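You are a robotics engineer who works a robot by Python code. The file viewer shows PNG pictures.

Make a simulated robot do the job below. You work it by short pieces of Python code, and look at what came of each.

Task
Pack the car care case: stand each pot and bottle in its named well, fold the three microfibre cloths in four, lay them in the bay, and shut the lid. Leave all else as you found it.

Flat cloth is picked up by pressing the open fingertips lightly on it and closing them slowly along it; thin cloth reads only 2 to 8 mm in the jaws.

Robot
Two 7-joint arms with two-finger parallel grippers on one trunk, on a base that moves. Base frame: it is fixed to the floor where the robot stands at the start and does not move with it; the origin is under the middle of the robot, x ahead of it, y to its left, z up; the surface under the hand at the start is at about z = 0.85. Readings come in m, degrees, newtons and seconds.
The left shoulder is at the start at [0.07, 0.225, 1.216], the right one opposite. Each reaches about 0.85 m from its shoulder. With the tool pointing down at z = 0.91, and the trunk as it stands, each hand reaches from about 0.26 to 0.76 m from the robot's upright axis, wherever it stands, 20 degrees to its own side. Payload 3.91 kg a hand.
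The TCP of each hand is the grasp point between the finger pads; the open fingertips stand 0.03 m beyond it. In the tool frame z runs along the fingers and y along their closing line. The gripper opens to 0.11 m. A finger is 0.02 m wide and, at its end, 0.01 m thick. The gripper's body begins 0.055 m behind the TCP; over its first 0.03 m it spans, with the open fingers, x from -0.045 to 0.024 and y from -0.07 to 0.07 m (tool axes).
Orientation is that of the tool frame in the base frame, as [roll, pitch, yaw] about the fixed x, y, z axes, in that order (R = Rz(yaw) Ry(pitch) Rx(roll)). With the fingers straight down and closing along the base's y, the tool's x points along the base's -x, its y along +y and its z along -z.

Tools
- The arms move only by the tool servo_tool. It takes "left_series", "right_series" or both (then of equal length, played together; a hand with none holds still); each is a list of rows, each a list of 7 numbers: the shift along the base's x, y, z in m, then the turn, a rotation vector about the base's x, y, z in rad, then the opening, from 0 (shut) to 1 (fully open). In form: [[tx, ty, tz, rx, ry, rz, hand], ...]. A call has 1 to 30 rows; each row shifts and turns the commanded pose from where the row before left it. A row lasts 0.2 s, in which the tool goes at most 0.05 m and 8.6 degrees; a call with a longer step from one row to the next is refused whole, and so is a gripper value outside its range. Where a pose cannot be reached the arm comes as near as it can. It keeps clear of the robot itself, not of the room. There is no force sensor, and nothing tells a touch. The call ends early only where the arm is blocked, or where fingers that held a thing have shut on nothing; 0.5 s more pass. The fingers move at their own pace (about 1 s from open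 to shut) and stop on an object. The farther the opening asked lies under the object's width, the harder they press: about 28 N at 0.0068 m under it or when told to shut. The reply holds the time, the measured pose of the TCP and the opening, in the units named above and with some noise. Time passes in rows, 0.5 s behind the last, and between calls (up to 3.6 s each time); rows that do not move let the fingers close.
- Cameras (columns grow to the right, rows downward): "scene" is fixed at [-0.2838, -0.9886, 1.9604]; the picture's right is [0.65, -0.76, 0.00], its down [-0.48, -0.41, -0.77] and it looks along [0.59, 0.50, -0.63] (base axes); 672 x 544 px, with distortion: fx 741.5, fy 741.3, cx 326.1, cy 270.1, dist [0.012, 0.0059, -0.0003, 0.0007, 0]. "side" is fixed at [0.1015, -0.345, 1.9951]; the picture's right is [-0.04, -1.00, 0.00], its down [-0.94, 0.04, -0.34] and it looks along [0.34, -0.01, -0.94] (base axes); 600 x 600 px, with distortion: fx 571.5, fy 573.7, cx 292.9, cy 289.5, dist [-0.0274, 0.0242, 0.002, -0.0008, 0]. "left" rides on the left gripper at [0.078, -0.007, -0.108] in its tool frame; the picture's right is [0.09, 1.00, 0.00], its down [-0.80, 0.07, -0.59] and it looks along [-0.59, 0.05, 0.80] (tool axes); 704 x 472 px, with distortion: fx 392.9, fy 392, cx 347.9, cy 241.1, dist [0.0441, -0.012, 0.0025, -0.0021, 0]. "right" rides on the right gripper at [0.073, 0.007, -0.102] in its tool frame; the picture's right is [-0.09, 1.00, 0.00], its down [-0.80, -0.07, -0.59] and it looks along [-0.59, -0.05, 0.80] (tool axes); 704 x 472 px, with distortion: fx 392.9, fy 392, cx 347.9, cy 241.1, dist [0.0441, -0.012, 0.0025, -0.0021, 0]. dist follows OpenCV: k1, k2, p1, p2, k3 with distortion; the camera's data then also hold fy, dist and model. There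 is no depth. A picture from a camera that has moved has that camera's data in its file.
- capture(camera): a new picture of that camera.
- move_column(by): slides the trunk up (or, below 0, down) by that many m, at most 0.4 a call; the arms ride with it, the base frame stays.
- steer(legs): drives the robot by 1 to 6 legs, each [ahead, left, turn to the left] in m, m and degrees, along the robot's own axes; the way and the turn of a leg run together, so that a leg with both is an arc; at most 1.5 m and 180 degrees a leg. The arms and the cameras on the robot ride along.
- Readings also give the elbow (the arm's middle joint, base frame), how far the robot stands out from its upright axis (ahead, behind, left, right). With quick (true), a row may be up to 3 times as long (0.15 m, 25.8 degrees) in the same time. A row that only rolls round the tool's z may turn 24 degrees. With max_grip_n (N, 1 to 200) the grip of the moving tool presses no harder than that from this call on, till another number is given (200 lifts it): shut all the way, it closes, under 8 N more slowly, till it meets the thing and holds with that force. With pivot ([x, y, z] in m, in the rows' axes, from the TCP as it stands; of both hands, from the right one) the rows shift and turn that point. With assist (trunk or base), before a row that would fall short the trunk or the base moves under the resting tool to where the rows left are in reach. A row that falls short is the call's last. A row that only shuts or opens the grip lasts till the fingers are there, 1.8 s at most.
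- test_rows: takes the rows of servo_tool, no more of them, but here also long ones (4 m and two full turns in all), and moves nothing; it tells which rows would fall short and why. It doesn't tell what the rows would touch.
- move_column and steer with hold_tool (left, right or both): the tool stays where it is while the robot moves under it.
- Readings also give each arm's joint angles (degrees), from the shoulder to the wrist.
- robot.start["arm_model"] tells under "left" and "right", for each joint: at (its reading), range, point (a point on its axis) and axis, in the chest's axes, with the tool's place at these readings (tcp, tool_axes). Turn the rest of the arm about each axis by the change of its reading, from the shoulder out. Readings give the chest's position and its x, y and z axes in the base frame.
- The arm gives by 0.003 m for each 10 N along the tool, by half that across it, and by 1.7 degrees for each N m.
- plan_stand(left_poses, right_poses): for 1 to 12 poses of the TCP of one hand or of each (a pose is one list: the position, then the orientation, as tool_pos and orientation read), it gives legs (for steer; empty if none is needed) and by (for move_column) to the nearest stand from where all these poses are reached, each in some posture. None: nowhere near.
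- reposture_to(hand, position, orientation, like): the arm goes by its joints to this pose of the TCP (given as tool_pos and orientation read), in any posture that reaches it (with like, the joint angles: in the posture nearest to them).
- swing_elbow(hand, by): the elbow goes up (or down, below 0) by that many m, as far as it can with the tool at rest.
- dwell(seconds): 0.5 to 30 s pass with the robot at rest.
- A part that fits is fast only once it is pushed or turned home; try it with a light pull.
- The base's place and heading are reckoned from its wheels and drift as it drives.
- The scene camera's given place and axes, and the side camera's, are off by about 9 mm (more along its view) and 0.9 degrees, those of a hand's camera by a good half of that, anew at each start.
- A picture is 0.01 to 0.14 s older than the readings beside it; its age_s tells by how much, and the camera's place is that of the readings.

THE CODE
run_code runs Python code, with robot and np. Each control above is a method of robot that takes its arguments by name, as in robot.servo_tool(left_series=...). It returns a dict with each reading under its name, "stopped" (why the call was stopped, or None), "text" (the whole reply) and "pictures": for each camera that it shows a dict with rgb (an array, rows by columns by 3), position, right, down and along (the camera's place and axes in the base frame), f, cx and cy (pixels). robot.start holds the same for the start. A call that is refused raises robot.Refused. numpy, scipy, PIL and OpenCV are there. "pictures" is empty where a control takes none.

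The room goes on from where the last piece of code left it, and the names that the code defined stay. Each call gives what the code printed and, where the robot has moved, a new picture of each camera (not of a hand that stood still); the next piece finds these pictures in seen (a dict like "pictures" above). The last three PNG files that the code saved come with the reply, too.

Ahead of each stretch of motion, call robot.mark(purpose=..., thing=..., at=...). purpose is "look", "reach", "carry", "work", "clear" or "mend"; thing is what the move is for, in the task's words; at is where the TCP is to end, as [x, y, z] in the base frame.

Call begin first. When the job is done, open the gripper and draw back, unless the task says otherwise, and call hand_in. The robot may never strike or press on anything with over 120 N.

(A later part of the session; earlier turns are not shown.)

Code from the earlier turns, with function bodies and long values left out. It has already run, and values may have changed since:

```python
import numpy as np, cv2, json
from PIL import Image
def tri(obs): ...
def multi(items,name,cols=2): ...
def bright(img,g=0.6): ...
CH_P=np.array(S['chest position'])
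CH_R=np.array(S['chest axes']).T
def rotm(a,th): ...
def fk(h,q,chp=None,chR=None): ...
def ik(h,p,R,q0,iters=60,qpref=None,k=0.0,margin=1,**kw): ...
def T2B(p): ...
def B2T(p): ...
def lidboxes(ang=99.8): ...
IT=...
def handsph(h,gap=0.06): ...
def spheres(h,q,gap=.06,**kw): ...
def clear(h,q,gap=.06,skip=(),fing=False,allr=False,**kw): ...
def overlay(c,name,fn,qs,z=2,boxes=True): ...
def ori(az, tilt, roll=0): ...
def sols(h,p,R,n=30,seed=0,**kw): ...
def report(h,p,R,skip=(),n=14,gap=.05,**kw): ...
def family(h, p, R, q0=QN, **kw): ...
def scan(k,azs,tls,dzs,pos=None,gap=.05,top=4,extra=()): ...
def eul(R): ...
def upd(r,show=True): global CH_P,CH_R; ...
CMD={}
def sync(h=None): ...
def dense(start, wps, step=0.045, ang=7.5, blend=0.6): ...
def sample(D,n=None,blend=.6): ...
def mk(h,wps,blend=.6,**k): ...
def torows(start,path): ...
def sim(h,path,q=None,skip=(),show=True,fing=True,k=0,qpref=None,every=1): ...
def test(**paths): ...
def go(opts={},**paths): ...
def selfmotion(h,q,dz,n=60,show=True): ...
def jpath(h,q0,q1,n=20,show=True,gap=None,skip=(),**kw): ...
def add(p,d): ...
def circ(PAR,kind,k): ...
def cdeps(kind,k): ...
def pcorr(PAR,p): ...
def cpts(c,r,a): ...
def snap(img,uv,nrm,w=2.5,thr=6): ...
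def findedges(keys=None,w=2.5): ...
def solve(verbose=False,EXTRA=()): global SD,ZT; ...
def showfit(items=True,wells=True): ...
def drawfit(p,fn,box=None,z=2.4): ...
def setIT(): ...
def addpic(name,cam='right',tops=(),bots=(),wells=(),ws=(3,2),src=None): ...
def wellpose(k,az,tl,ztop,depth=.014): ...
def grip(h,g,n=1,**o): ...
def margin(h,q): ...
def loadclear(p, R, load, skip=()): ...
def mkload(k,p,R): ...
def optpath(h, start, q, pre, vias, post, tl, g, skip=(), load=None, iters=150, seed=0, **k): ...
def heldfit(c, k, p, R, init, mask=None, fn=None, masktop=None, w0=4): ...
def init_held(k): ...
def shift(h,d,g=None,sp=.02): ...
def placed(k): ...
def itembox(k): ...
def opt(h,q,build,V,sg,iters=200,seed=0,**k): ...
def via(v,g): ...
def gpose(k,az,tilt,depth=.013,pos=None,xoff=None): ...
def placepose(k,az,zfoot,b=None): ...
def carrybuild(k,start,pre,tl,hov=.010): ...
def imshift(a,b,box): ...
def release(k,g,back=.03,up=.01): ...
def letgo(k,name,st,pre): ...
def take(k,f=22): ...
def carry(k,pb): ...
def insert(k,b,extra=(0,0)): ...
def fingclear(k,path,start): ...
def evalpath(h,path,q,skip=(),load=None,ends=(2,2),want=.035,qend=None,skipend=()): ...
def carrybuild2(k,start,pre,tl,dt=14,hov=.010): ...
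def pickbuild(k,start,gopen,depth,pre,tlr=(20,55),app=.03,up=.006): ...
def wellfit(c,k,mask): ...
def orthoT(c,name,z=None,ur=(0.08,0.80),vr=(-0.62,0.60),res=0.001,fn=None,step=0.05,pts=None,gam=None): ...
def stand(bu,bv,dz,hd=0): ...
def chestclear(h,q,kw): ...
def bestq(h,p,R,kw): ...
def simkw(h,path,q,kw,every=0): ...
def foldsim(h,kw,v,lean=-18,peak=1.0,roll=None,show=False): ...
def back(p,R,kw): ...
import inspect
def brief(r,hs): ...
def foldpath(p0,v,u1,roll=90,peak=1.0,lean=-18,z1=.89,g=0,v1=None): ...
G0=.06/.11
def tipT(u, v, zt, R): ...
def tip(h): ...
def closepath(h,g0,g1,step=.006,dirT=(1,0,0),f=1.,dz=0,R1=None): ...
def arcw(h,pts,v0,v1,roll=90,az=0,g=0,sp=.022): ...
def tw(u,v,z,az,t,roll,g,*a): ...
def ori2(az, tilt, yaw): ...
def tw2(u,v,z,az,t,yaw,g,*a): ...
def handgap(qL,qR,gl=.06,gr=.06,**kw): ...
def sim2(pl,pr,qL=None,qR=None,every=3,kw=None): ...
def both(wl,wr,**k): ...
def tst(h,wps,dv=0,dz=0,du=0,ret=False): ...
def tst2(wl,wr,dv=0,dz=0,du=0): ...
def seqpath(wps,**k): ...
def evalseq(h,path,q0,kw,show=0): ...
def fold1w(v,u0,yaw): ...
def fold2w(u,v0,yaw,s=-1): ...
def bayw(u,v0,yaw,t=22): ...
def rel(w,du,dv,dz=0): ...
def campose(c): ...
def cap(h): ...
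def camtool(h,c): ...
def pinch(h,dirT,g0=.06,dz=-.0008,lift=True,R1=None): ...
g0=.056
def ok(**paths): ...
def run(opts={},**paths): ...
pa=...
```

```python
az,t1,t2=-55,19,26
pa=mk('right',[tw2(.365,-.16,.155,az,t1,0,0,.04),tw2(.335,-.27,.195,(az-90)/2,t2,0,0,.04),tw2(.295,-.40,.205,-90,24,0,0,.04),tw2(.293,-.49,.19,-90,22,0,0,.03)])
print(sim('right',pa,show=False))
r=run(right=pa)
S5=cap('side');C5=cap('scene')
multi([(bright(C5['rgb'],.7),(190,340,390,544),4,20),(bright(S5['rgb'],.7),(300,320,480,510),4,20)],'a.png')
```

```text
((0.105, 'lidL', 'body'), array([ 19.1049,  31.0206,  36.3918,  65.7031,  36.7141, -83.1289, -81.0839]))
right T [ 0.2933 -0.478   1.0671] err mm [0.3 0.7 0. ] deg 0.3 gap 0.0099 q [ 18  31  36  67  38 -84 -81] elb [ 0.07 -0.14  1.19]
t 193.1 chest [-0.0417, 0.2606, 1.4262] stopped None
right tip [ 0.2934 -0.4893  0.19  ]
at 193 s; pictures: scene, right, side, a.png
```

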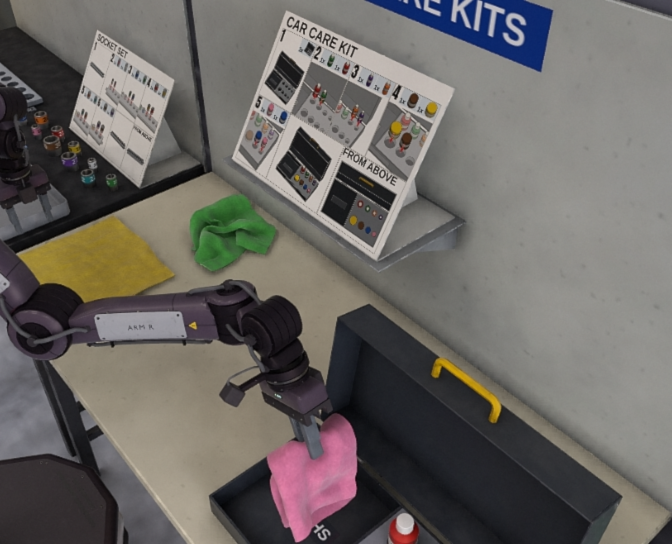

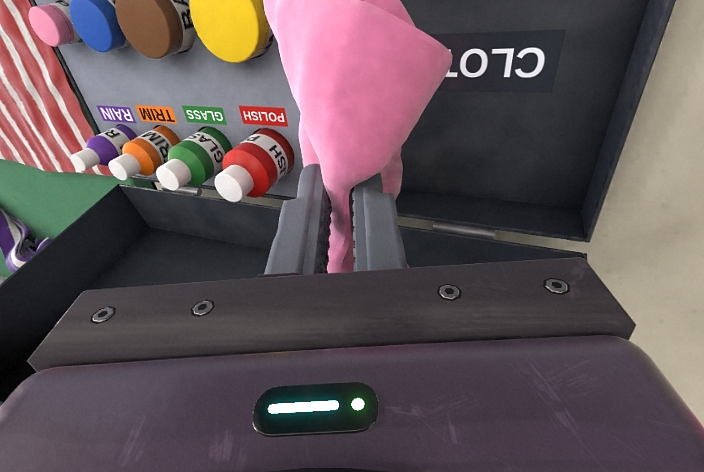

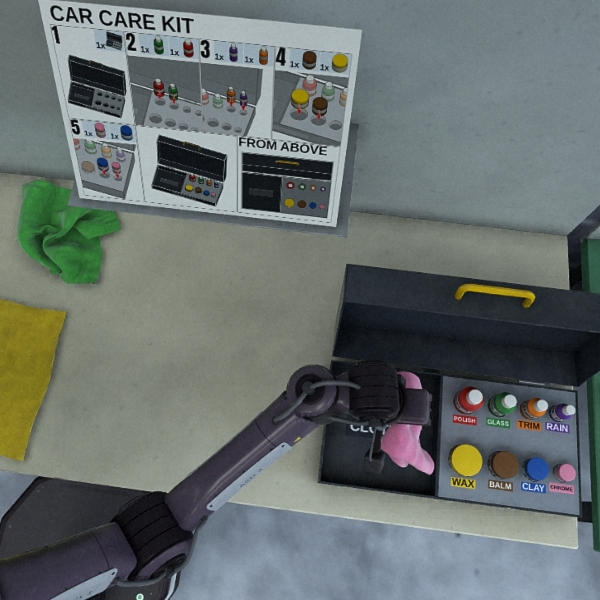

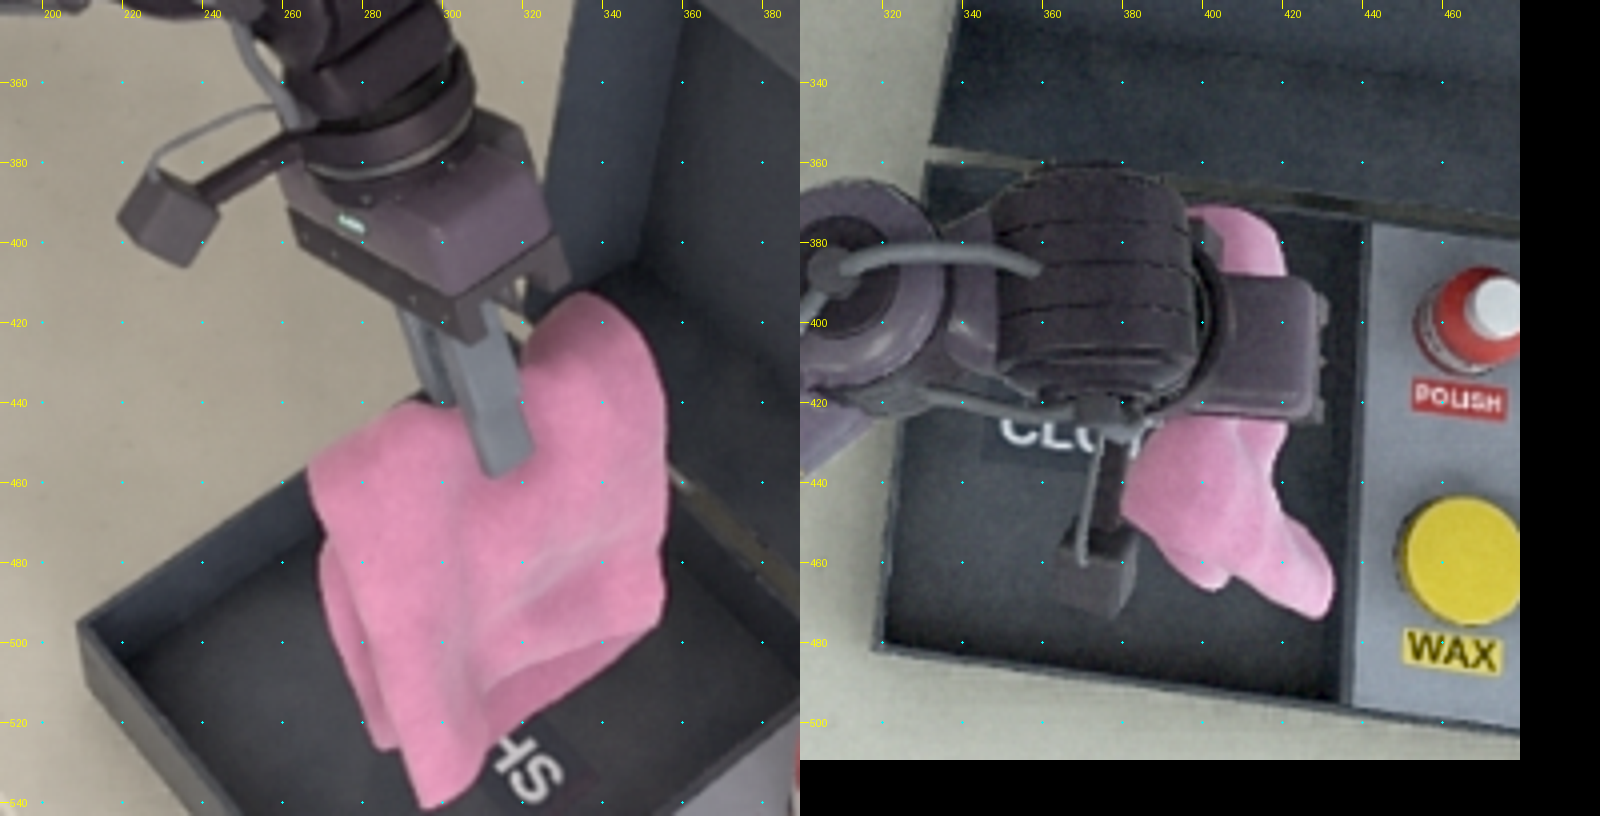

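```python
print(B2T(tri([(C5,'scene',(296,541)),(S5,'side',(429,473))])),B2T(tri([(C5,'scene',(285,526)),(S5,'side',(403,466))])))
R5=cap('right')
orthoT(R5,'right',ur=(0.2,0.45),vr=(-0.70,-0.33),res=0.0004,step=.01,gam=.6,z=.897,fn='a.png')
print(IT)
```

```text
[ 0.2135 -0.554   0.9651] [ 0.2224 -0.5131  0.9422]
{'green': [np.float64(0.2357971297771885), np.float64(-0.7450064918627513), np.float64(0.9608162709947184), np.float64(0.019140555261627844)], 'purple': [np.float64(0.21662914693330465), np.float64(-0.8552590561070617), np.float64(0.9566101797088116), np.float64(0.014231988660089796)], 'red': [np.float64(0.24673659115491714), np.float64(-0.6823466293953421), np.float64(0.9624188989879872), np.float64(0.02131245510185624)], 'yellow': [np.float64(0.1399988004409412), np.float64(-0.6637190927814676), np.float64(0.9167743959997843), np.float64(0.0273581343034139)], 'blue': [np.float64(0.1180350606757171), np.float64(-0.7908058770768552), np.float64(0.9183065577244015), np.float64(0.01948540387496503)], 'pink': [np.float64(0.10924961440377755), np.float64(-0.8416290945061853), np.float64(0.9213207081053244), np.float64(0.014005006450506084)], 'brown': [np.float64(0.12837527164844006), np.float64(-0.731308124416391), np.float64(0.9224830222642149), np.float64(0.023428831475195856)], 'orange': [np.float64(0.22532549448424094), np.float64(-0.802199991927672), np.float64(0.9593746894489024), np.float64(0.016042470113472117)]}
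at 194 s; pictures: a.png
```

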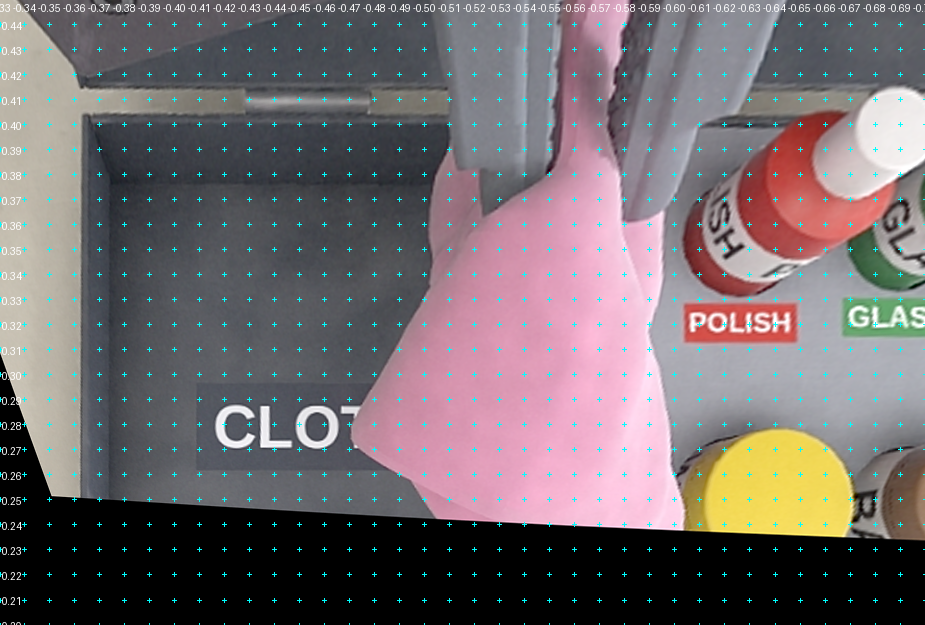

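```python
pa=mk('right',[tw2(.294,-.497,.125,-90,22,0,0,.025),tw2(.294,-.485,.092,-90,24,0,0,.02),tw2(.294,-.462,.058,-90,26,0,0,.02),tw2(.294,-.437,.030,-90,28,0,0,.02)])
print(sim('right',pa,show=False))
r=run(right=pa)
S5=cap('side');C5=cap('scene')
multi([(bright(C5['rgb'],.7),(190,340,390,544),4,20),(bright(S5['rgb'],.7),(300,320,480,510),4,20)],'a.png')
```

```text
((0.022, 'table', 'finger'), array([ 16.9203,  16.4326,  40.2558,  55.5354,  33.7218, -54.2057, -74.8452]))
right T [ 0.2946 -0.4221  0.9055] err mm [ 0.6  0.9 -0.3] deg 0.2 gap 0.0099 q [ 16  16  40  57  34 -55 -75] elb [ 0.07 -0.07  1.16]
t 196.1 chest [-0.0416, 0.261, 1.4259] stopped None
right tip [ 0.2947 -0.4361  0.0297]
at 196 s; pictures: scene, right, side, a.png
```

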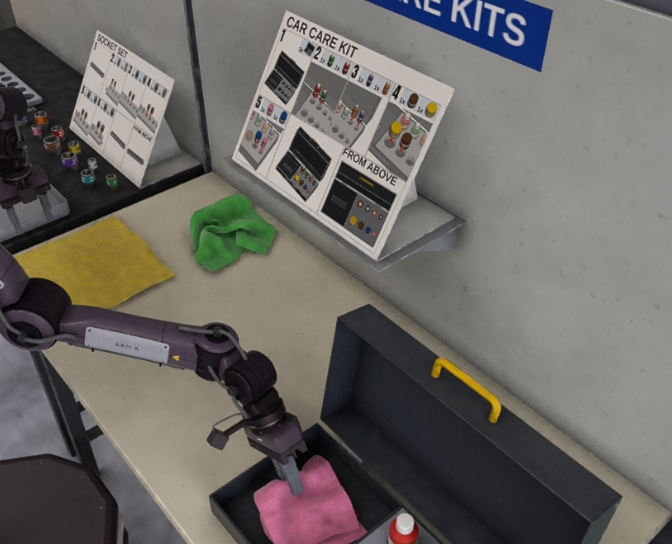

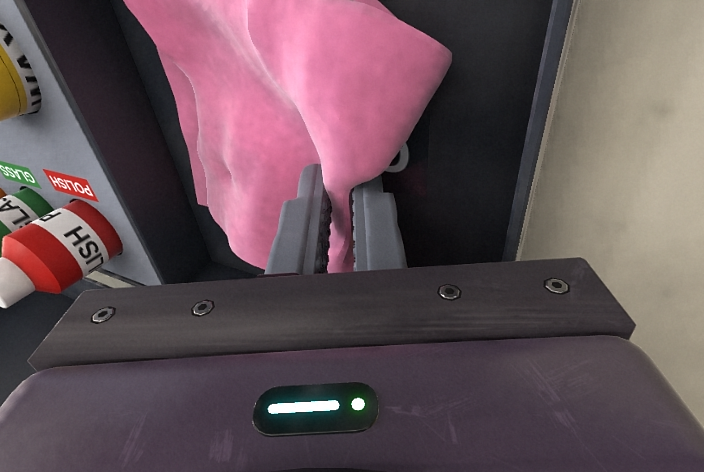

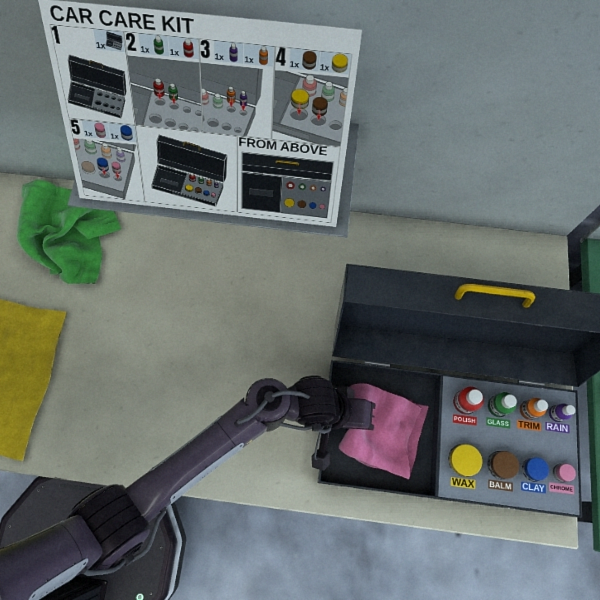

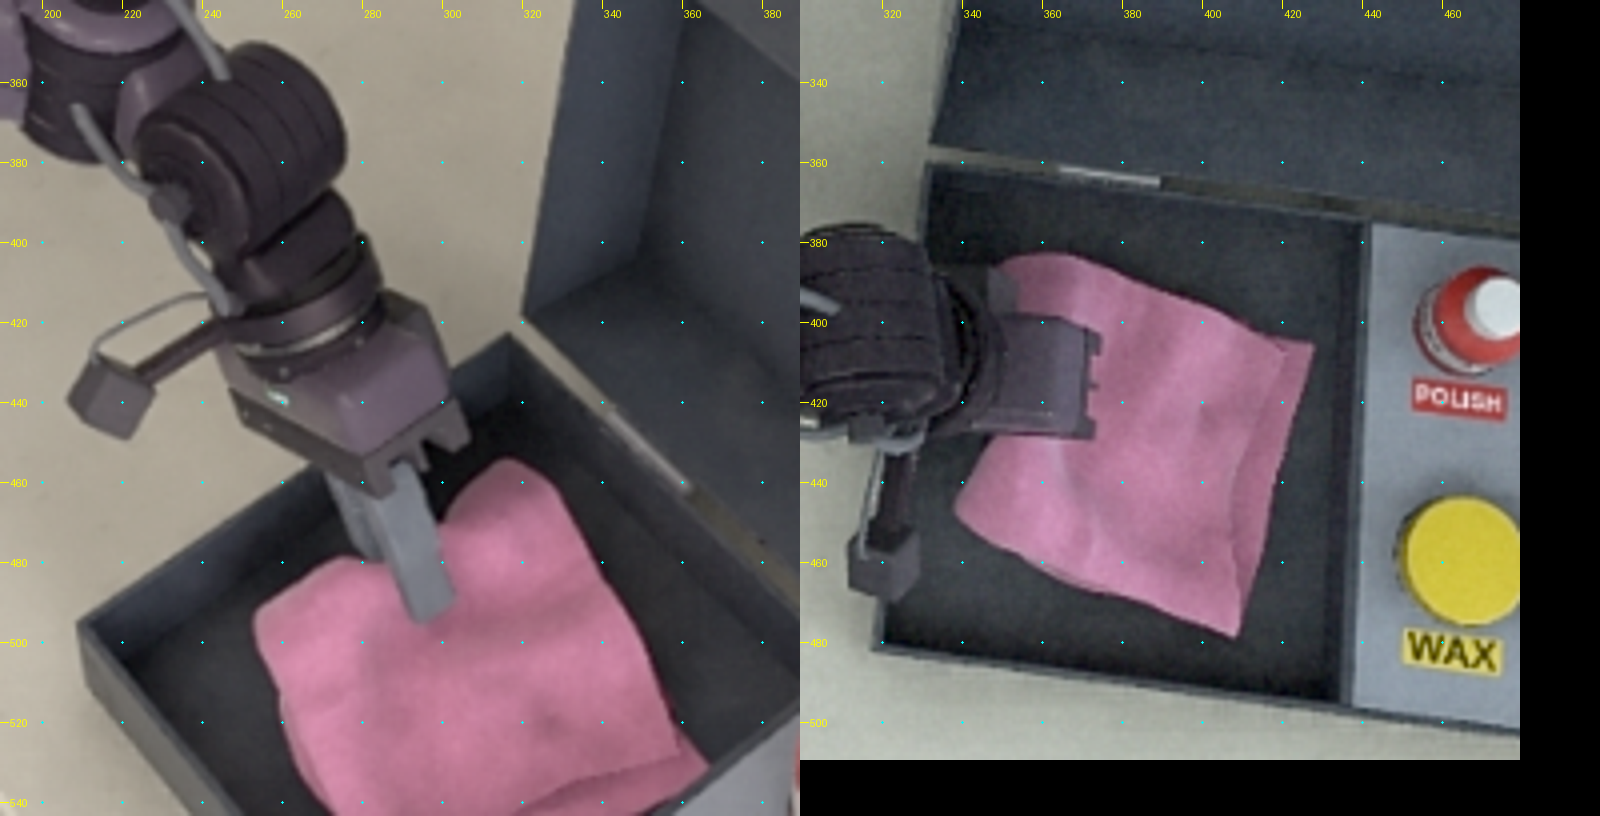

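```python
pa=[list(tw2(.294,v,z,-90,t,0,g)) for v,z,t,g in [(-.436,.029,28,0.),(-.436,.030,27,.25),(-.433,.032,25,.42),(-.427,.036,23,.45),(-.420,.046,22,.45),(-.410,.068,22,.45),(-.397,.098,22,.45),(-.385,.118,22,.5)]]
print(sim('right',pa,show=False))
robot.mark(purpose='clear',thing='pink microfibre cloth',at=pa[-1][0].round(3).tolist())
r=run(right=pa)
S5=cap('side');C5=cap('scene')
multi([(bright(C5['rgb'],.7),(190,340,390,544),4,20),(bright(S5['rgb'],.7),(300,320,480,510),4,20)],'a.png')
qR=np.array(r['right_joint angles'])
for q in family('right',*CMD['right'][:2],qR)[::3]: print(np.round(q),B2T(fk('right',q)[2][3]).round(2),clear('right',q))
```

```text
((0.009, 'bayL', 'finger'), array([  8.8917,  18.1089,  29.5035,  78.2766,  48.6755, -80.0026, -80.7485]))
right T [ 0.2947 -0.3727  0.9949] err mm [ 0.7  1.1 -0.2] deg 0.3 gap 0.0549 q [  8  18  29  79  48 -81 -79] elb [ 0.04 -0.08  1.15]
t 198.5 chest [-0.0415, 0.261, 1.4259] stopped None
right tip [ 0.2946 -0.3839  0.1178]
[ 66.  79. -97.  76. -58. -19.  88.] [ 0.05 -0.26  1.39] (0.098, 'lidL', 'body')
[ 40.  78. -65.  75. -62. -24.  83.] [ 0.04 -0.26  1.37] (0.098, 'lidL', 'body')
[ 16.  74. -33.  74. -66. -32.  77.] [ 0.02 -0.26  1.34] (0.098, 'lidL', 'body')
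[  2.  62.  -2.  72. -71. -47.  64.] [ 0.   -0.24  1.29] (0.098, 'lidL', 'body')
[ -0.  45.  22.  73. -69. -67.  44.] [-0.   -0.19  1.22] (0.098, 'lidL', 'body')
[  0.  32.  34.  78. -51. -79.  16.] [-0.   -0.14  1.18] (0.098, 'lidL', 'body')
[ -0.  25.  36.  82. -23. -83. -13.] [-0.01 -0.11  1.16] (0.098, 'lidL', 'body')
[  1.  21.  33.  83.   8. -84. -41.] [ 0.   -0.09  1.15] (0.098, 'lidL', 'body')
[  6.  19.  30.  80.  38. -82. -70.] [ 0.03 -0.08  1.15] (0.098, 'lidL', 'body')
[ 16.  15.  33.  75.  63. -74. -99.] [ 0.07 -0.06  1.15] (0.098, 'lidL', 'body')
[  30.    7.   50.   72.   72.  -56. -124.] [ 0.14 -0.02  1.18] (0.098, 'lidL', 'body')
[  48.    1.   74.   74.   66.  -34. -143.] [0.21 0.   1.23] (0.098, 'lidL', 'body')
[  66.    1.   98.   77.   55.  -15. -160.] [0.25 0.   1.3 ] (0.098, 'lidL', 'body')
at 198 s; pictures: scene, right, side, a.png
```

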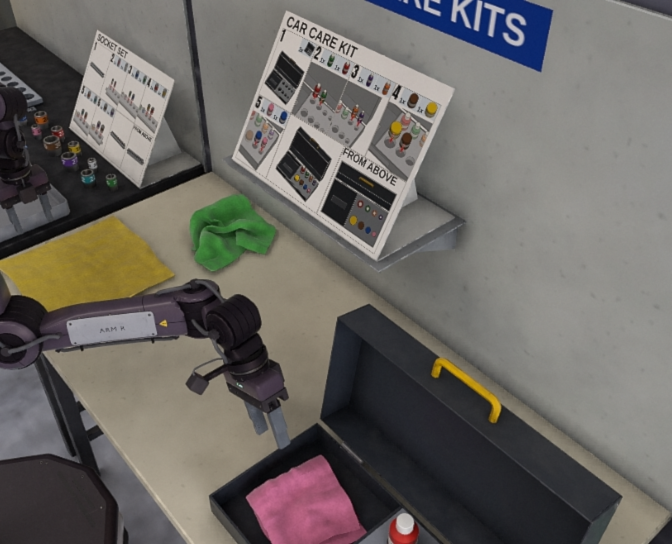

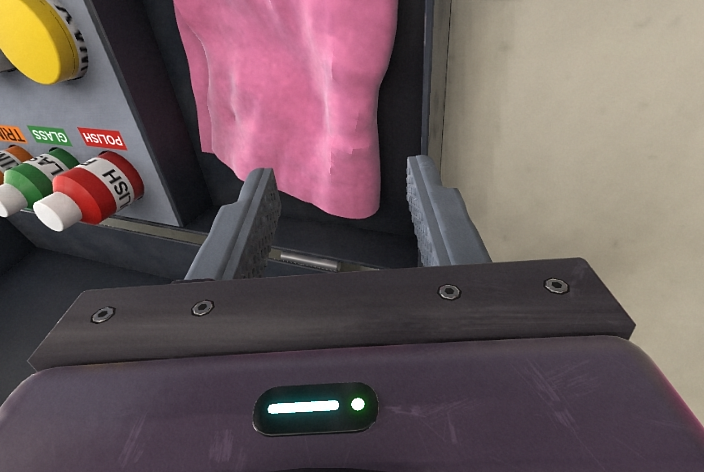

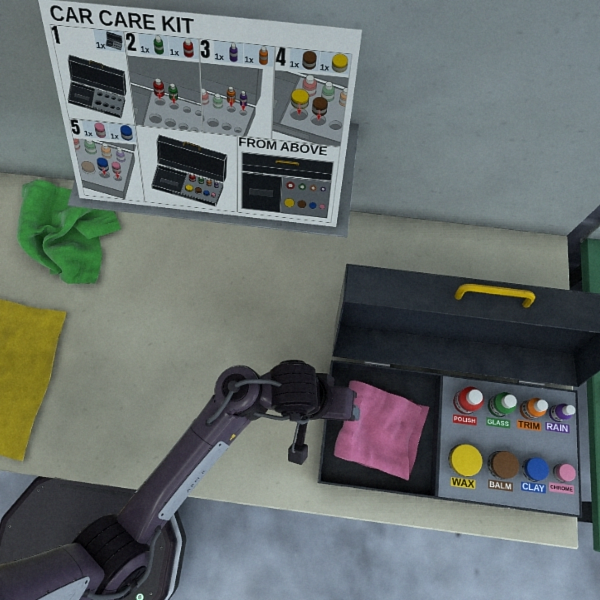

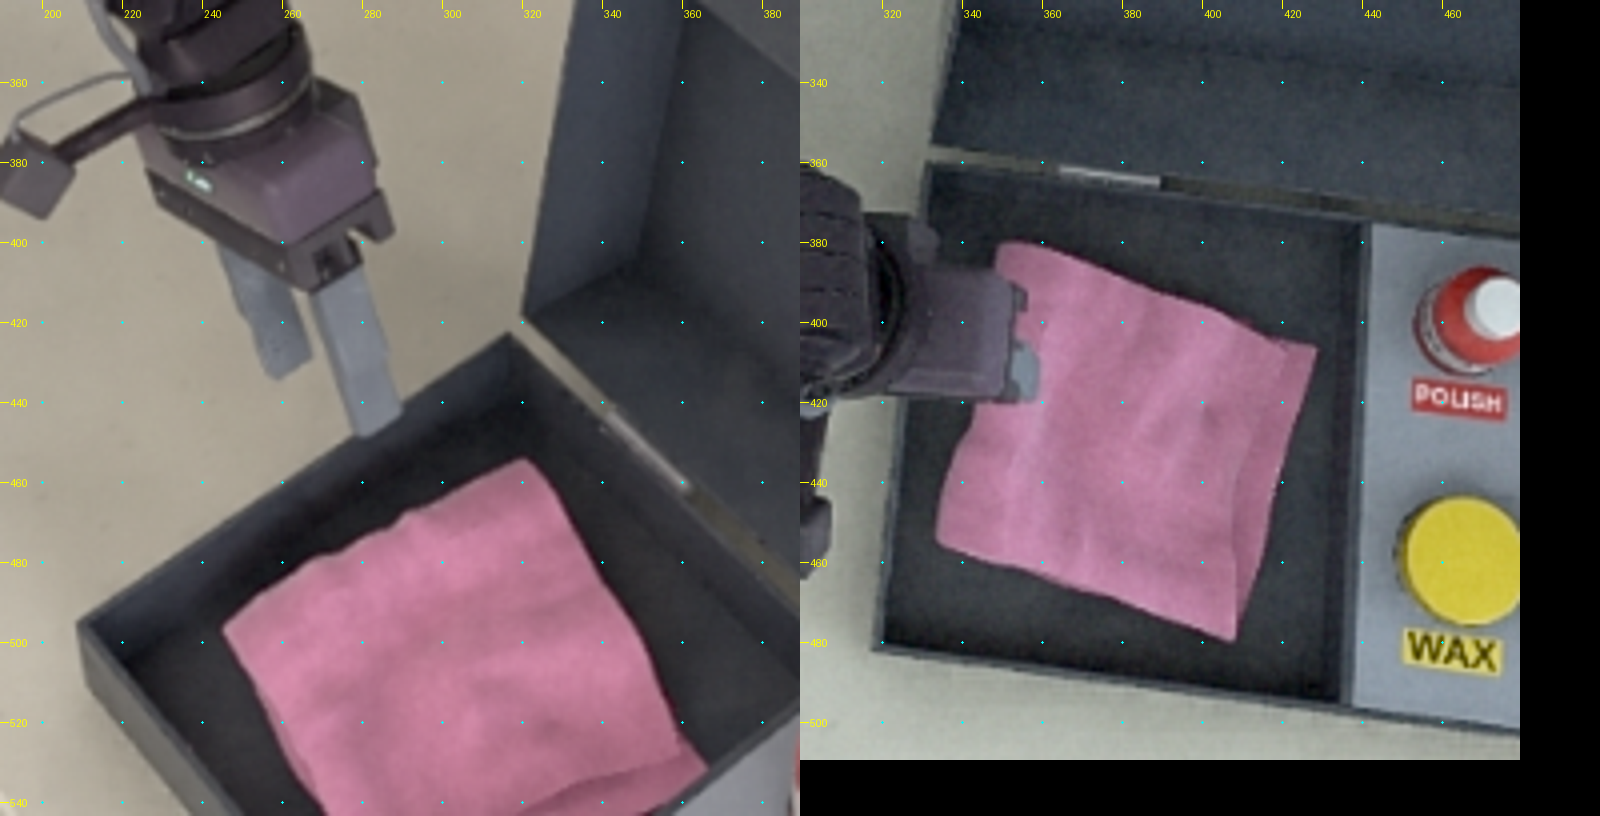

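```python
for yaw in [-30,-70,-90]:
    pa=mk('right',[tw2(.27,-.15,.11,-45,22,yaw*.5,G0),tw2(.24,.10,.085,5,20,yaw,G0)])
    w,q=sim('right',pa,show=False);print(yaw,len(pa),ok(right=pa),w,q.round(),B2T(fk('right',q)[2][3]).round(3))
    for qq in family('right',pa[-1][0],pa[-1][1],q)[::3]: print('    ',np.round(qq),B2T(fk('right',qq)[2][3]).round(3),'%.3f'%chestclear('right',qq,dict(chp=CH_P,chR=CH_R)))
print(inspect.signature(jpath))
```

```text
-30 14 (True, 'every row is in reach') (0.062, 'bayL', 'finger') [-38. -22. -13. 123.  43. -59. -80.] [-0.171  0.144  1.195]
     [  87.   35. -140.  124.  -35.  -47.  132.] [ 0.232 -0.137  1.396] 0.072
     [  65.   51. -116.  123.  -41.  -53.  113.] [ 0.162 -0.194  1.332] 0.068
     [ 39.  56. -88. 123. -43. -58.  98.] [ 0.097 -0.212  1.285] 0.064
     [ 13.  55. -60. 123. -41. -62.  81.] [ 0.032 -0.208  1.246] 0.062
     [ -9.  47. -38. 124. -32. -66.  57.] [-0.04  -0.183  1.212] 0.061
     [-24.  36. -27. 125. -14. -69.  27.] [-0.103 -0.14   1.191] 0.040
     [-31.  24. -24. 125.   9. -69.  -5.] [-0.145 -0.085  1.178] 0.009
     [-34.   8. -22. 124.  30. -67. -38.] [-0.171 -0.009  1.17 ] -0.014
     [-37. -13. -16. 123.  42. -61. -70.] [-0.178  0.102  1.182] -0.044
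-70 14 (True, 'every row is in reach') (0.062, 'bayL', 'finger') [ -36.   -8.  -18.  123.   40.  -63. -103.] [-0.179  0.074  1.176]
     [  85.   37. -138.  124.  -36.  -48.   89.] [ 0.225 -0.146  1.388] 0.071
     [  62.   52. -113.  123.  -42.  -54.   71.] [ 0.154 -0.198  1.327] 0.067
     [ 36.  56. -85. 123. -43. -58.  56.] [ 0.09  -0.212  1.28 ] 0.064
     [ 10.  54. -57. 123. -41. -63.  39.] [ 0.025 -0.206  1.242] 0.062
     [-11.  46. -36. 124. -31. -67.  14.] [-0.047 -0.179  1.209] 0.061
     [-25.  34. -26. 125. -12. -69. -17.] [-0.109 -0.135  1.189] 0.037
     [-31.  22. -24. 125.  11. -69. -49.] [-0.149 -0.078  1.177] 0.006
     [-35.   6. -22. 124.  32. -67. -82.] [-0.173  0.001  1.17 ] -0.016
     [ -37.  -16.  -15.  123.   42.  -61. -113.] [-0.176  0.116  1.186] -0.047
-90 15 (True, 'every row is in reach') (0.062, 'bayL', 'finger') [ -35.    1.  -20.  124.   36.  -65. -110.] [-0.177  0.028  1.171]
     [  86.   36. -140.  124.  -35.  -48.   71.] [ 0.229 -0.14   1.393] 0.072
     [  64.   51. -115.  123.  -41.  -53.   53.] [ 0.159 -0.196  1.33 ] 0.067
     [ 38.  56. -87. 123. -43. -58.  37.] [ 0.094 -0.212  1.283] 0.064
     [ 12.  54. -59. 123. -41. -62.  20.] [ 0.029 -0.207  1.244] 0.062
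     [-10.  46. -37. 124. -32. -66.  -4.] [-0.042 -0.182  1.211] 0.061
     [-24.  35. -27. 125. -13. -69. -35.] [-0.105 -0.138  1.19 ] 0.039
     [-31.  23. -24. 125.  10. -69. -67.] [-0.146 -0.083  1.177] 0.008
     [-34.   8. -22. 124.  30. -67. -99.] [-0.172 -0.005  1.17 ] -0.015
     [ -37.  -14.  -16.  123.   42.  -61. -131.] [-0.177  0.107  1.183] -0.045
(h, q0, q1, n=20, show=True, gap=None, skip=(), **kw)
at 198 s; pictures: scene, side
```

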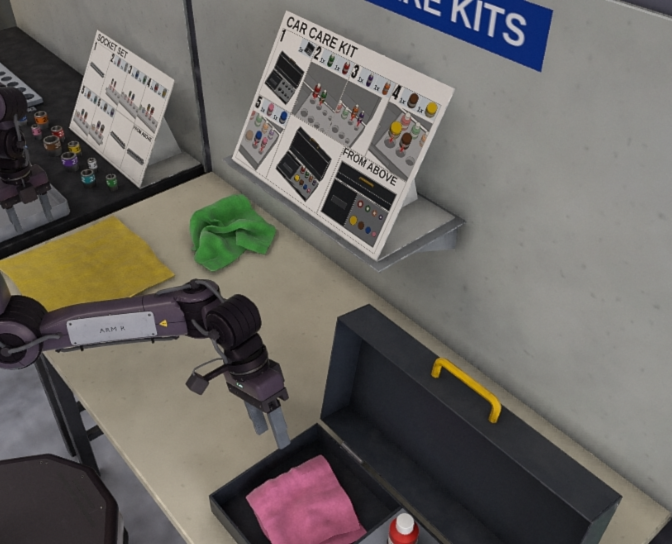

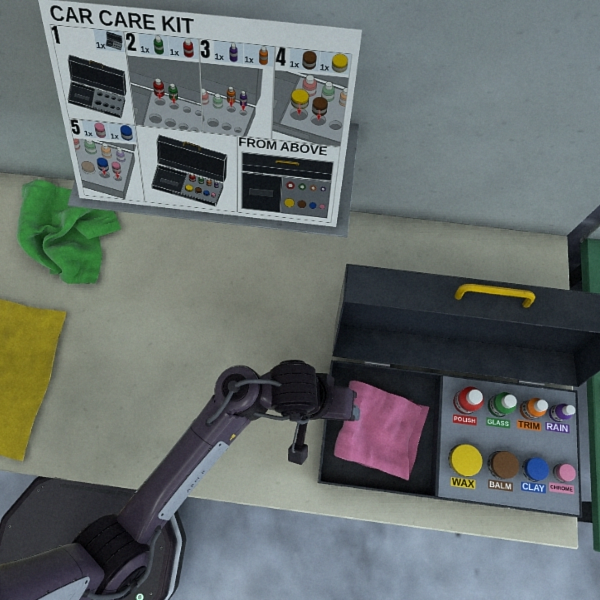

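```python
for (u,v,z,t,yaw) in [(.21,.19,.08,8,-90),(.24,.10,.09,18,-90)]:
    p,R,_=tw2(u,v,z,0,t,yaw,G0)
    qt,e=ik('right',p,R,[40,45,-90,115,-50,-50,45.]);print(qt.round(),e)
    print(jpath('right',qR,qt,n=12))
```

```text
[ 43.  29. -85. 111. -83. -52.  75.] 6.12570827341309e-06
0.0 [ 0.293 -0.371  0.997] [ 0.04 -0.08  1.15] (0.063, 'bayL', 'finger')
0.08 [ 0.38  -0.334  1.03 ] [ 0.05 -0.08  1.15] (0.032, 'lidL', 'body')
0.17 [ 0.457 -0.275  1.062] [ 0.07 -0.08  1.16] (0.047, 'lidL', 'finger')
0.25 [ 0.517 -0.198  1.091] [ 0.08 -0.08  1.16] (0.014, 'shelf', 'body')
0.33 [ 0.555 -0.109  1.113] [ 0.09 -0.08  1.17] (-0.006, 'shelf', 'finger')
0.42 [ 0.568 -0.015  1.124] [ 0.11 -0.08  1.18] (-0.013, 'shelf', 'finger')
0.5 [0.557 0.076 1.122] [ 0.12 -0.09  1.18] (-0.011, 'shelf', 'finger')
0.58 [0.522 0.155 1.107] [ 0.13 -0.09  1.19] (0.033, 'shelf', 'body')
0.67 [0.47  0.214 1.082] [ 0.14 -0.09  1.2 ] (0.094, 'shelf', 'body')
0.75 [0.404 0.248 1.049] [ 0.15 -0.09  1.2 ] (0.158, 'shelf', 'body')
0.83 [0.334 0.255 1.014] [ 0.15 -0.1   1.21] (0.124, 'table', 'finger')
0.92 [0.266 0.234 0.982] [ 0.16 -0.1   1.22] (0.095, 'table', 'finger')
1.0 [0.206 0.19  0.959] [ 0.17 -0.1   1.23] (0.075, 'table', 'finger')
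((-0.013, 'shelf', 'finger'), 0.363)
[ 43.  53. -88. 122. -56. -57.  49.] 2.2762409020481432e-07
0.0 [ 0.293 -0.371  0.997] [ 0.04 -0.08  1.15] (0.063, 'bayL', 'finger')
0.08 [ 0.377 -0.348  1.048] [ 0.05 -0.09  1.16] (0.035, 'lidL', 'body')
0.17 [ 0.449 -0.304  1.096] [ 0.06 -0.1   1.17] (0.017, 'lidL', 'finger')
0.25 [ 0.506 -0.243  1.136] [ 0.08 -0.11  1.18] (0.016, 'shelf', 'finger')
0.33 [ 0.544 -0.171  1.164] [ 0.09 -0.12  1.19] (-0.006, 'sheet', 'finger')
0.42 [ 0.561 -0.093  1.175] [ 0.1  -0.13  1.2 ] (-0.007, 'shelf', 'finger')
0.5 [ 0.558 -0.018  1.17 ] [ 0.1  -0.14  1.21] (-0.007, 'sheet', 'finger')
0.58 [0.535 0.047 1.15 ] [ 0.11 -0.15  1.22] (-0.012, 'shelf', 'finger')
0.67 [0.495 0.098 1.117] [ 0.11 -0.16  1.23] (0.022, 'shelf', 'finger')
0.75 [0.442 0.129 1.077] [ 0.12 -0.17  1.24] (0.094, 'shelf', 'finger')
0.83 [0.377 0.139 1.034] [ 0.12 -0.18  1.26] (0.14, 'table', 'finger')
0.92 [0.306 0.128 0.996] [ 0.12 -0.19  1.27] (0.104, 'table', 'finger')
1.0 [0.231 0.1   0.968] [ 0.12 -0.2   1.28] (0.079, 'table', 'finger')
((-0.012, 'shelf', 'finger'), 0.364)
at 198 s; pictures: none, as the robot has not moved
```

```python
def fold1w(v,u0,yaw,lean=18,v1=None):
    v1=v if v1 is None else v1
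    return [tw2(u0+du,v+(v1-v)*min(1,du/.222),z,0,t*lean/18 if t<0 else t,yaw,g) for du,z,t,g in [(0,.001,2,.5),(.03,.03,0,0),(.06,.062,0,0),(.10,.085,-4,0),(.142,.088,-9,0),(.182,.066,-14,0),(.222,.021,-18,0),(.26,.022,-6,.5)]]
for lean in [18,10]:
    wr=[tw2(.27,-.15,.11,-45,22,-45,G0),tw2(.24,.10,.085,5,20,-90,G0),tw2(.19,.21,.03,0,6,-90,G0)]+fold1w(.232,.176,-90,lean)
    wl=[list(CMD['left'])]*2+[tw2(.19,.47,.03,0,3,90,G0)]+fold1w(.474,.18,90,lean)
    print(lean,tst2(wl,wr))
```

```text
18 right hand would fall short: row 9, 10, 11 (row 9: the arm would meet the robot's body short 0.021 m and 2.0 degrees
10 right hand would fall short: row 9, 10, 11 (row 9: the arm would meet the robot's body short 0.01 m and 1.0 degrees
at 198 s; pictures: scene, side
```

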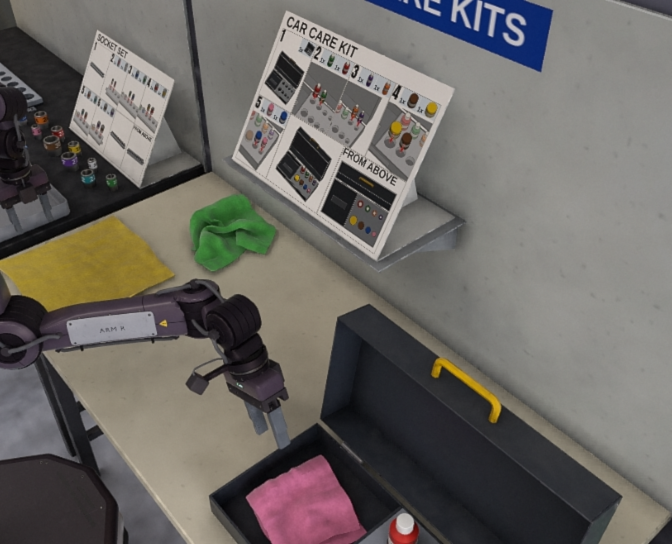

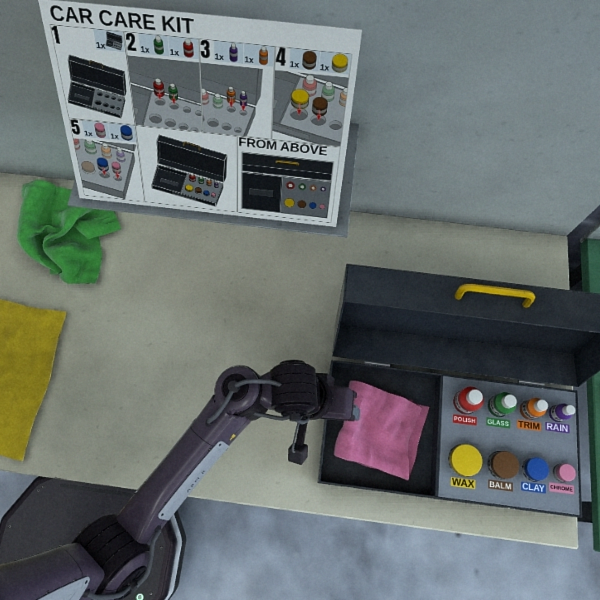

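```python
pa=mk('right',[tw2(.27,-.15,.125,-45,23,-45,G0),tw2(.25,.11,.105,8,24,-90,G0)])
print(sim('right',pa,show=False))
robot.mark(purpose='reach',thing='yellow microfibre cloth',at=T2B([.176,.232,.88]).round(3).tolist())
r=run(right=pa)
qR=np.array(r['right_joint angles'])
for q in family('right',*CMD['right'][:2],qR)[::2]: print(np.round(q),B2T(fk('right',q)[2][3]).round(3))
print(r['right_elbow'])
```

```text
((0.062, 'bayL', 'finger'), array([ -36.759 ,   -0.2562,  -20.6837,  126.4392,   33.7191,  -62.8709, -110.1781]))
right T [0.2378 0.111  0.9817] err mm [-0.1  2.7  0. ] deg 0.3 gap 0.0589 q [ -37    0  -22  126   34  -62 -110] elb [-0.18  0.03  1.18]
t 202.0 chest [-0.0429, 0.2634, 1.426] stopped None
right tip [0.2501 0.1127 0.1051]
[  85.   40. -136.  126.  -34.  -52.   66.] [ 0.214 -0.156  1.392]
[  70.   51. -120.  126.  -37.  -55.   53.] [ 0.167 -0.193  1.349]
[  53.   56. -102.  126.  -37.  -58.   41.] [ 0.123 -0.21   1.314]
[ 35.  58. -84. 126. -36. -60.  31.] [ 0.082 -0.216  1.286]
[ 18.  57. -66. 126. -34. -62.  19.] [ 0.04  -0.214  1.261]
[  1.  53. -50. 126. -29. -64.   5.] [-0.005 -0.203  1.237]
[-12.  47. -37. 127. -21. -66. -13.] [-0.052 -0.182  1.215]
[-22.  39. -30. 127.  -9. -67. -33.] [-0.095 -0.151  1.198]
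[-28.  30. -26. 127.   4. -67. -55.] [-0.131 -0.112  1.185]
[-32.  19. -24. 127.  18. -67. -77.] [-0.158 -0.062  1.176]
[-35.   7. -22. 127.  28. -65. -99.] [-0.178  0.002  1.172]
[ -38.   -9.  -18.  126.   35.  -61. -120.] [-0.187  0.08   1.182]
[ -40.  -22.  -14.  126.   37.  -58. -136.] [-0.181  0.147  1.201]
[-0.177, 0.063, 1.175]
at 202 s; pictures: scene, right, side
```

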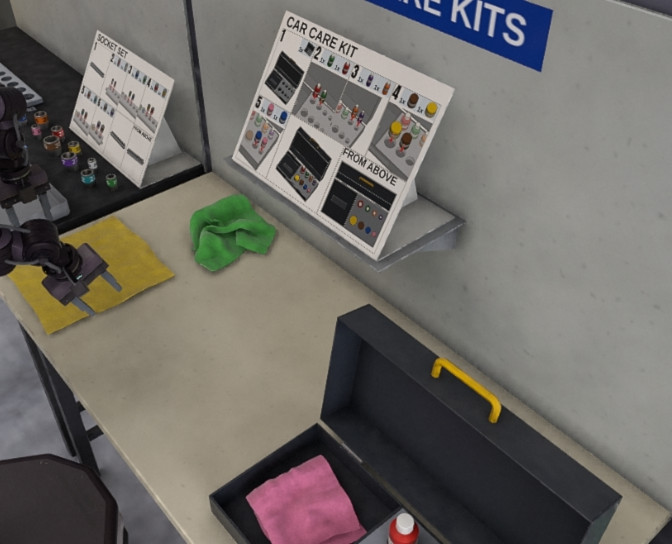

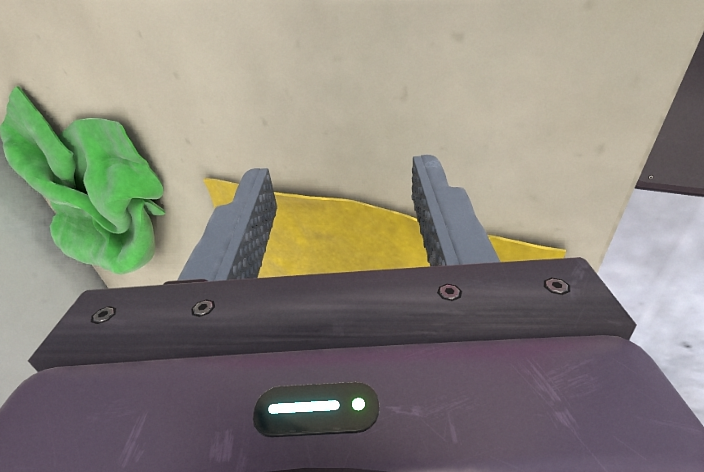

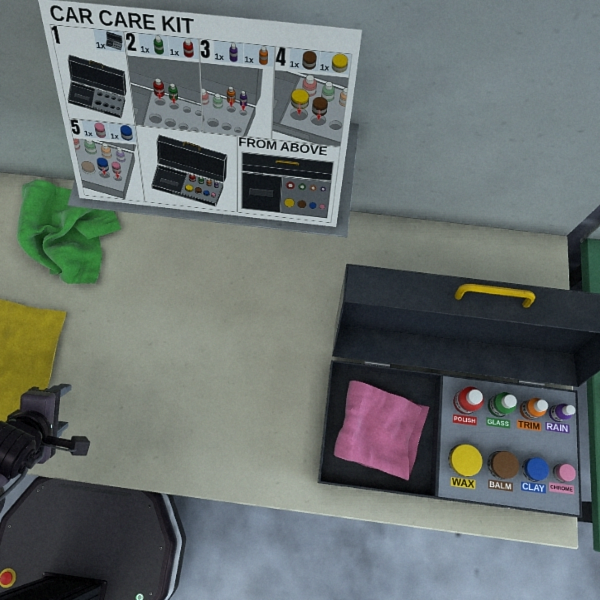

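```python
for (u,v,z,az,t) in [(.22,.20,.09,15,16),(.21,.225,.09,20,14),(.20,.23,.09,20,10)]:
    pa=mk('right',[tw2(u,v,z,az,t,-90,G0)])
    w,q=sim('right',pa,show=False);print((u,v,z,az,t),len(pa),ok(right=pa),q.round(),B2T(fk('right',q)[2][3]).round(3))
    for qq in family('right',pa[-1][0],pa[-1][1],q)[::2]: print('    ',np.round(qq),B2T(fk('right',qq)[2][3]).round(3))
```

```text
(0.22, 0.2, 0.09, 15, 16) 5 (True, 'every row is in reach') [ -18.    8.  -48.  116.   71.  -72. -115.] [-0.101  0.004  1.138]
     [  82.   17. -129.  118.  -52.  -41.   93.] [ 0.266 -0.046  1.373]
     [  67.   27. -113.  117.  -61.  -48.   83.] [ 0.231 -0.093  1.314]
     [ 52.  33. -96. 116. -67. -55.  72.] [ 0.184 -0.117  1.262]
     [ 35.  34. -79. 116. -72. -62.  62.] [ 0.131 -0.124  1.217]
     [ 19.  32. -62. 116. -73. -69.  49.] [ 0.073 -0.118  1.182]
     [  6.  30. -49. 116. -66. -75.  31.] [ 0.02  -0.107  1.162]
     [ -2.  29. -44. 118. -50. -78.  11.] [-0.018 -0.103  1.157]
     [ -8.  29. -43. 120. -31. -79.  -9.] [-0.042 -0.103  1.158]
     [-11.  28. -45. 121. -10. -79. -28.] [-0.057 -0.101  1.158]
     [-12.  27. -49. 121.  10. -79. -46.] [-0.065 -0.095  1.157]
     [-13.  25. -52. 120.  31. -79. -65.] [-0.069 -0.082  1.152]
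     [-13.  20. -53. 118.  50. -78. -84.] [-0.074 -0.059  1.144]
     [ -16.   13.  -51.  116.   66.  -75. -105.] [-0.088 -0.022  1.138]
     [ -22.    1.  -44.  115.   73.  -68. -125.] [-0.118  0.037  1.143]
     [ -30.  -15.  -34.  116.   70.  -59. -141.] [-0.15   0.116  1.17 ]
(0.21, 0.225, 0.09, 20, 14) 6 (True, 'every row is in reach') [ -12.    7.  -55.  112.   80.  -76. -117.] [-0.072  0.006  1.131]
     [  70.   21. -115.  115.  -62.  -44.   89.] [ 0.246 -0.062  1.32 ]
     [ 54.  27. -99. 114. -70. -52.  79.] [ 0.202 -0.09   1.262]
     [ 38.  29. -81. 113. -77. -60.  70.] [ 0.149 -0.098  1.213]
     [ 22.  27. -64. 112. -82. -69.  59.] [ 0.089 -0.09   1.173]
     [  8.  23. -50. 113. -80. -77.  43.] [ 0.031 -0.073  1.148]
     [ -1.  21. -43. 115. -66. -80.  23.] [-0.01  -0.068  1.142]
     [ -6.  23. -43. 117. -47. -82.   4.] [-0.034 -0.074  1.145]
     [ -9.  24. -45. 118. -26. -82. -14.] [-0.049 -0.08   1.148]
     [-10.  24. -48. 119.  -5. -82. -32.] [-0.056 -0.082  1.15 ]
     [-10.  24. -53. 119.  16. -82. -50.] [-0.057 -0.078  1.148]
     [ -9.  22. -57. 118.  37. -82. -68.] [-0.055 -0.067  1.144]
     [ -9.  18. -60. 116.  57. -81. -87.] [-0.054 -0.047  1.138]
     [ -10.   12.  -59.  113.   75.  -79. -107.] [-0.06  -0.016  1.132]
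     [ -16.    2.  -51.  112.   82.  -72. -126.] [-0.091  0.035  1.135]
     [ -26.  -13.  -40.  113.   78.  -62. -140.] [-0.133  0.107  1.159]
(0.2, 0.23, 0.09, 20, 10) 6 (True, 'every row is in reach') [   2.   16.  -70.  111.   83.  -90. -102.] [-0.004 -0.037  1.134]
     [ -8.   8. -31. 111. -83. -90.  25.] [-0.047 -0.001  1.129]
     [ -9.  11. -33. 113. -68. -88.  13.] [-0.052 -0.019  1.132]
     [-11.  15. -37. 116. -47. -87.  -3.] [-0.061 -0.039  1.137]
     [-12.  18. -42. 117. -25. -87. -20.] [-0.065 -0.053  1.141]
     [-11.  20. -47. 118.  -3. -87. -36.] [-0.064 -0.062  1.144]
     [ -9.  21. -53. 118.  19. -87. -53.] [-0.056 -0.065  1.143]
     [ -7.  21. -59. 116.  40. -87. -69.] [-0.043 -0.06   1.141]
     [ -3.  19. -65. 114.  62. -88. -86.] [-0.026 -0.05   1.137]
     [   2.   16.  -70.  111.   83.  -90. -102.] [-0.004 -0.037  1.134]
at 202 s; pictures: scene, side
```

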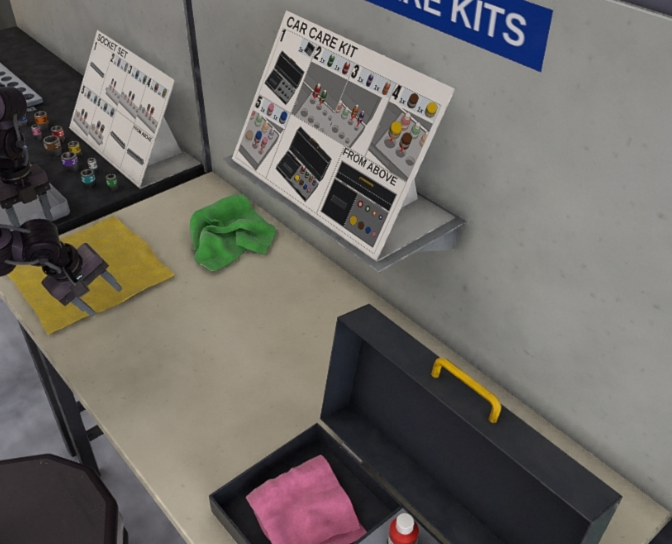

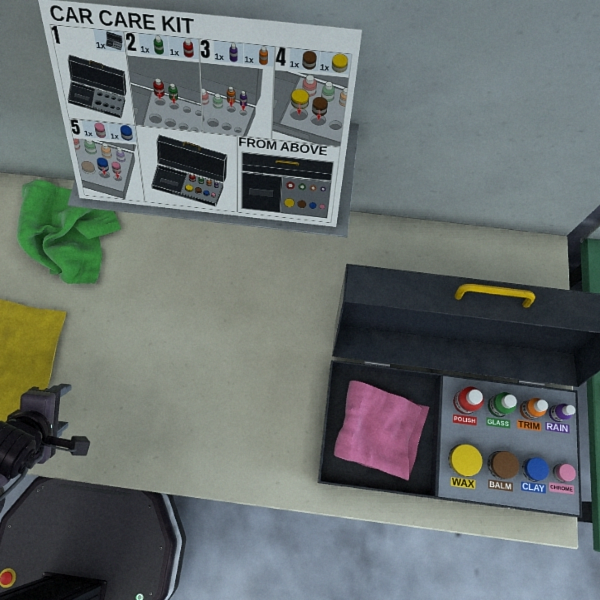

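```python
r=upd(robot.swing_elbow(hand='right',by=.15));brief(r,['right'])
```

```text
time: 204.6
left_tool_pos: [0.3224, 0.4065, 0.9796]
left_orientation: [178.2, 0.3, 80.5]
left_finger_gap: 0.0605
left_joint angles: [73.4, 54.2, -110.4, 117.1, -61.7, -25.2, 58.7]
left_elbow: [0.279, 0.671, 1.366]
right_tool_pos: [0.2535, 0.0691, 0.9827]
right_orientation: [-156.2, 3.3, -98.8]
right_finger_gap: 0.0589
right_joint angles: [13.9, 56.3, -62.4, 126.8, -32.9, -63.8, 16.0]
right_elbow: [-0.005, -0.216, 1.253]
right hand out of reach, approached as far as the arm can: row 1
trunk travel left (down, up): [-0.921, 0.019]
robot x, y, heading: [-0.0455, 0.2606, -9.7]
stands out: [0.42, 0.26, 0.53, 0.54]
chest position: [-0.0414, 0.262, 1.4265]
chest axes: [[0.9853, -0.1705, -0.0033], [0.1705, 0.9854, -0.0001], [0.0032, -0.0005, 1.0]]
right T [0.2386 0.11   0.9827] err mm [0.7 1.7 1. ] deg 0.1 gap 0.0589 q [ 14  56 -62 127 -33 -64  16] elb [ 0.03 -0.21  1.25]
t 204.6 chest [-0.0414, 0.262, 1.4265] stopped None
at 205 s; pictures: scene, side
```

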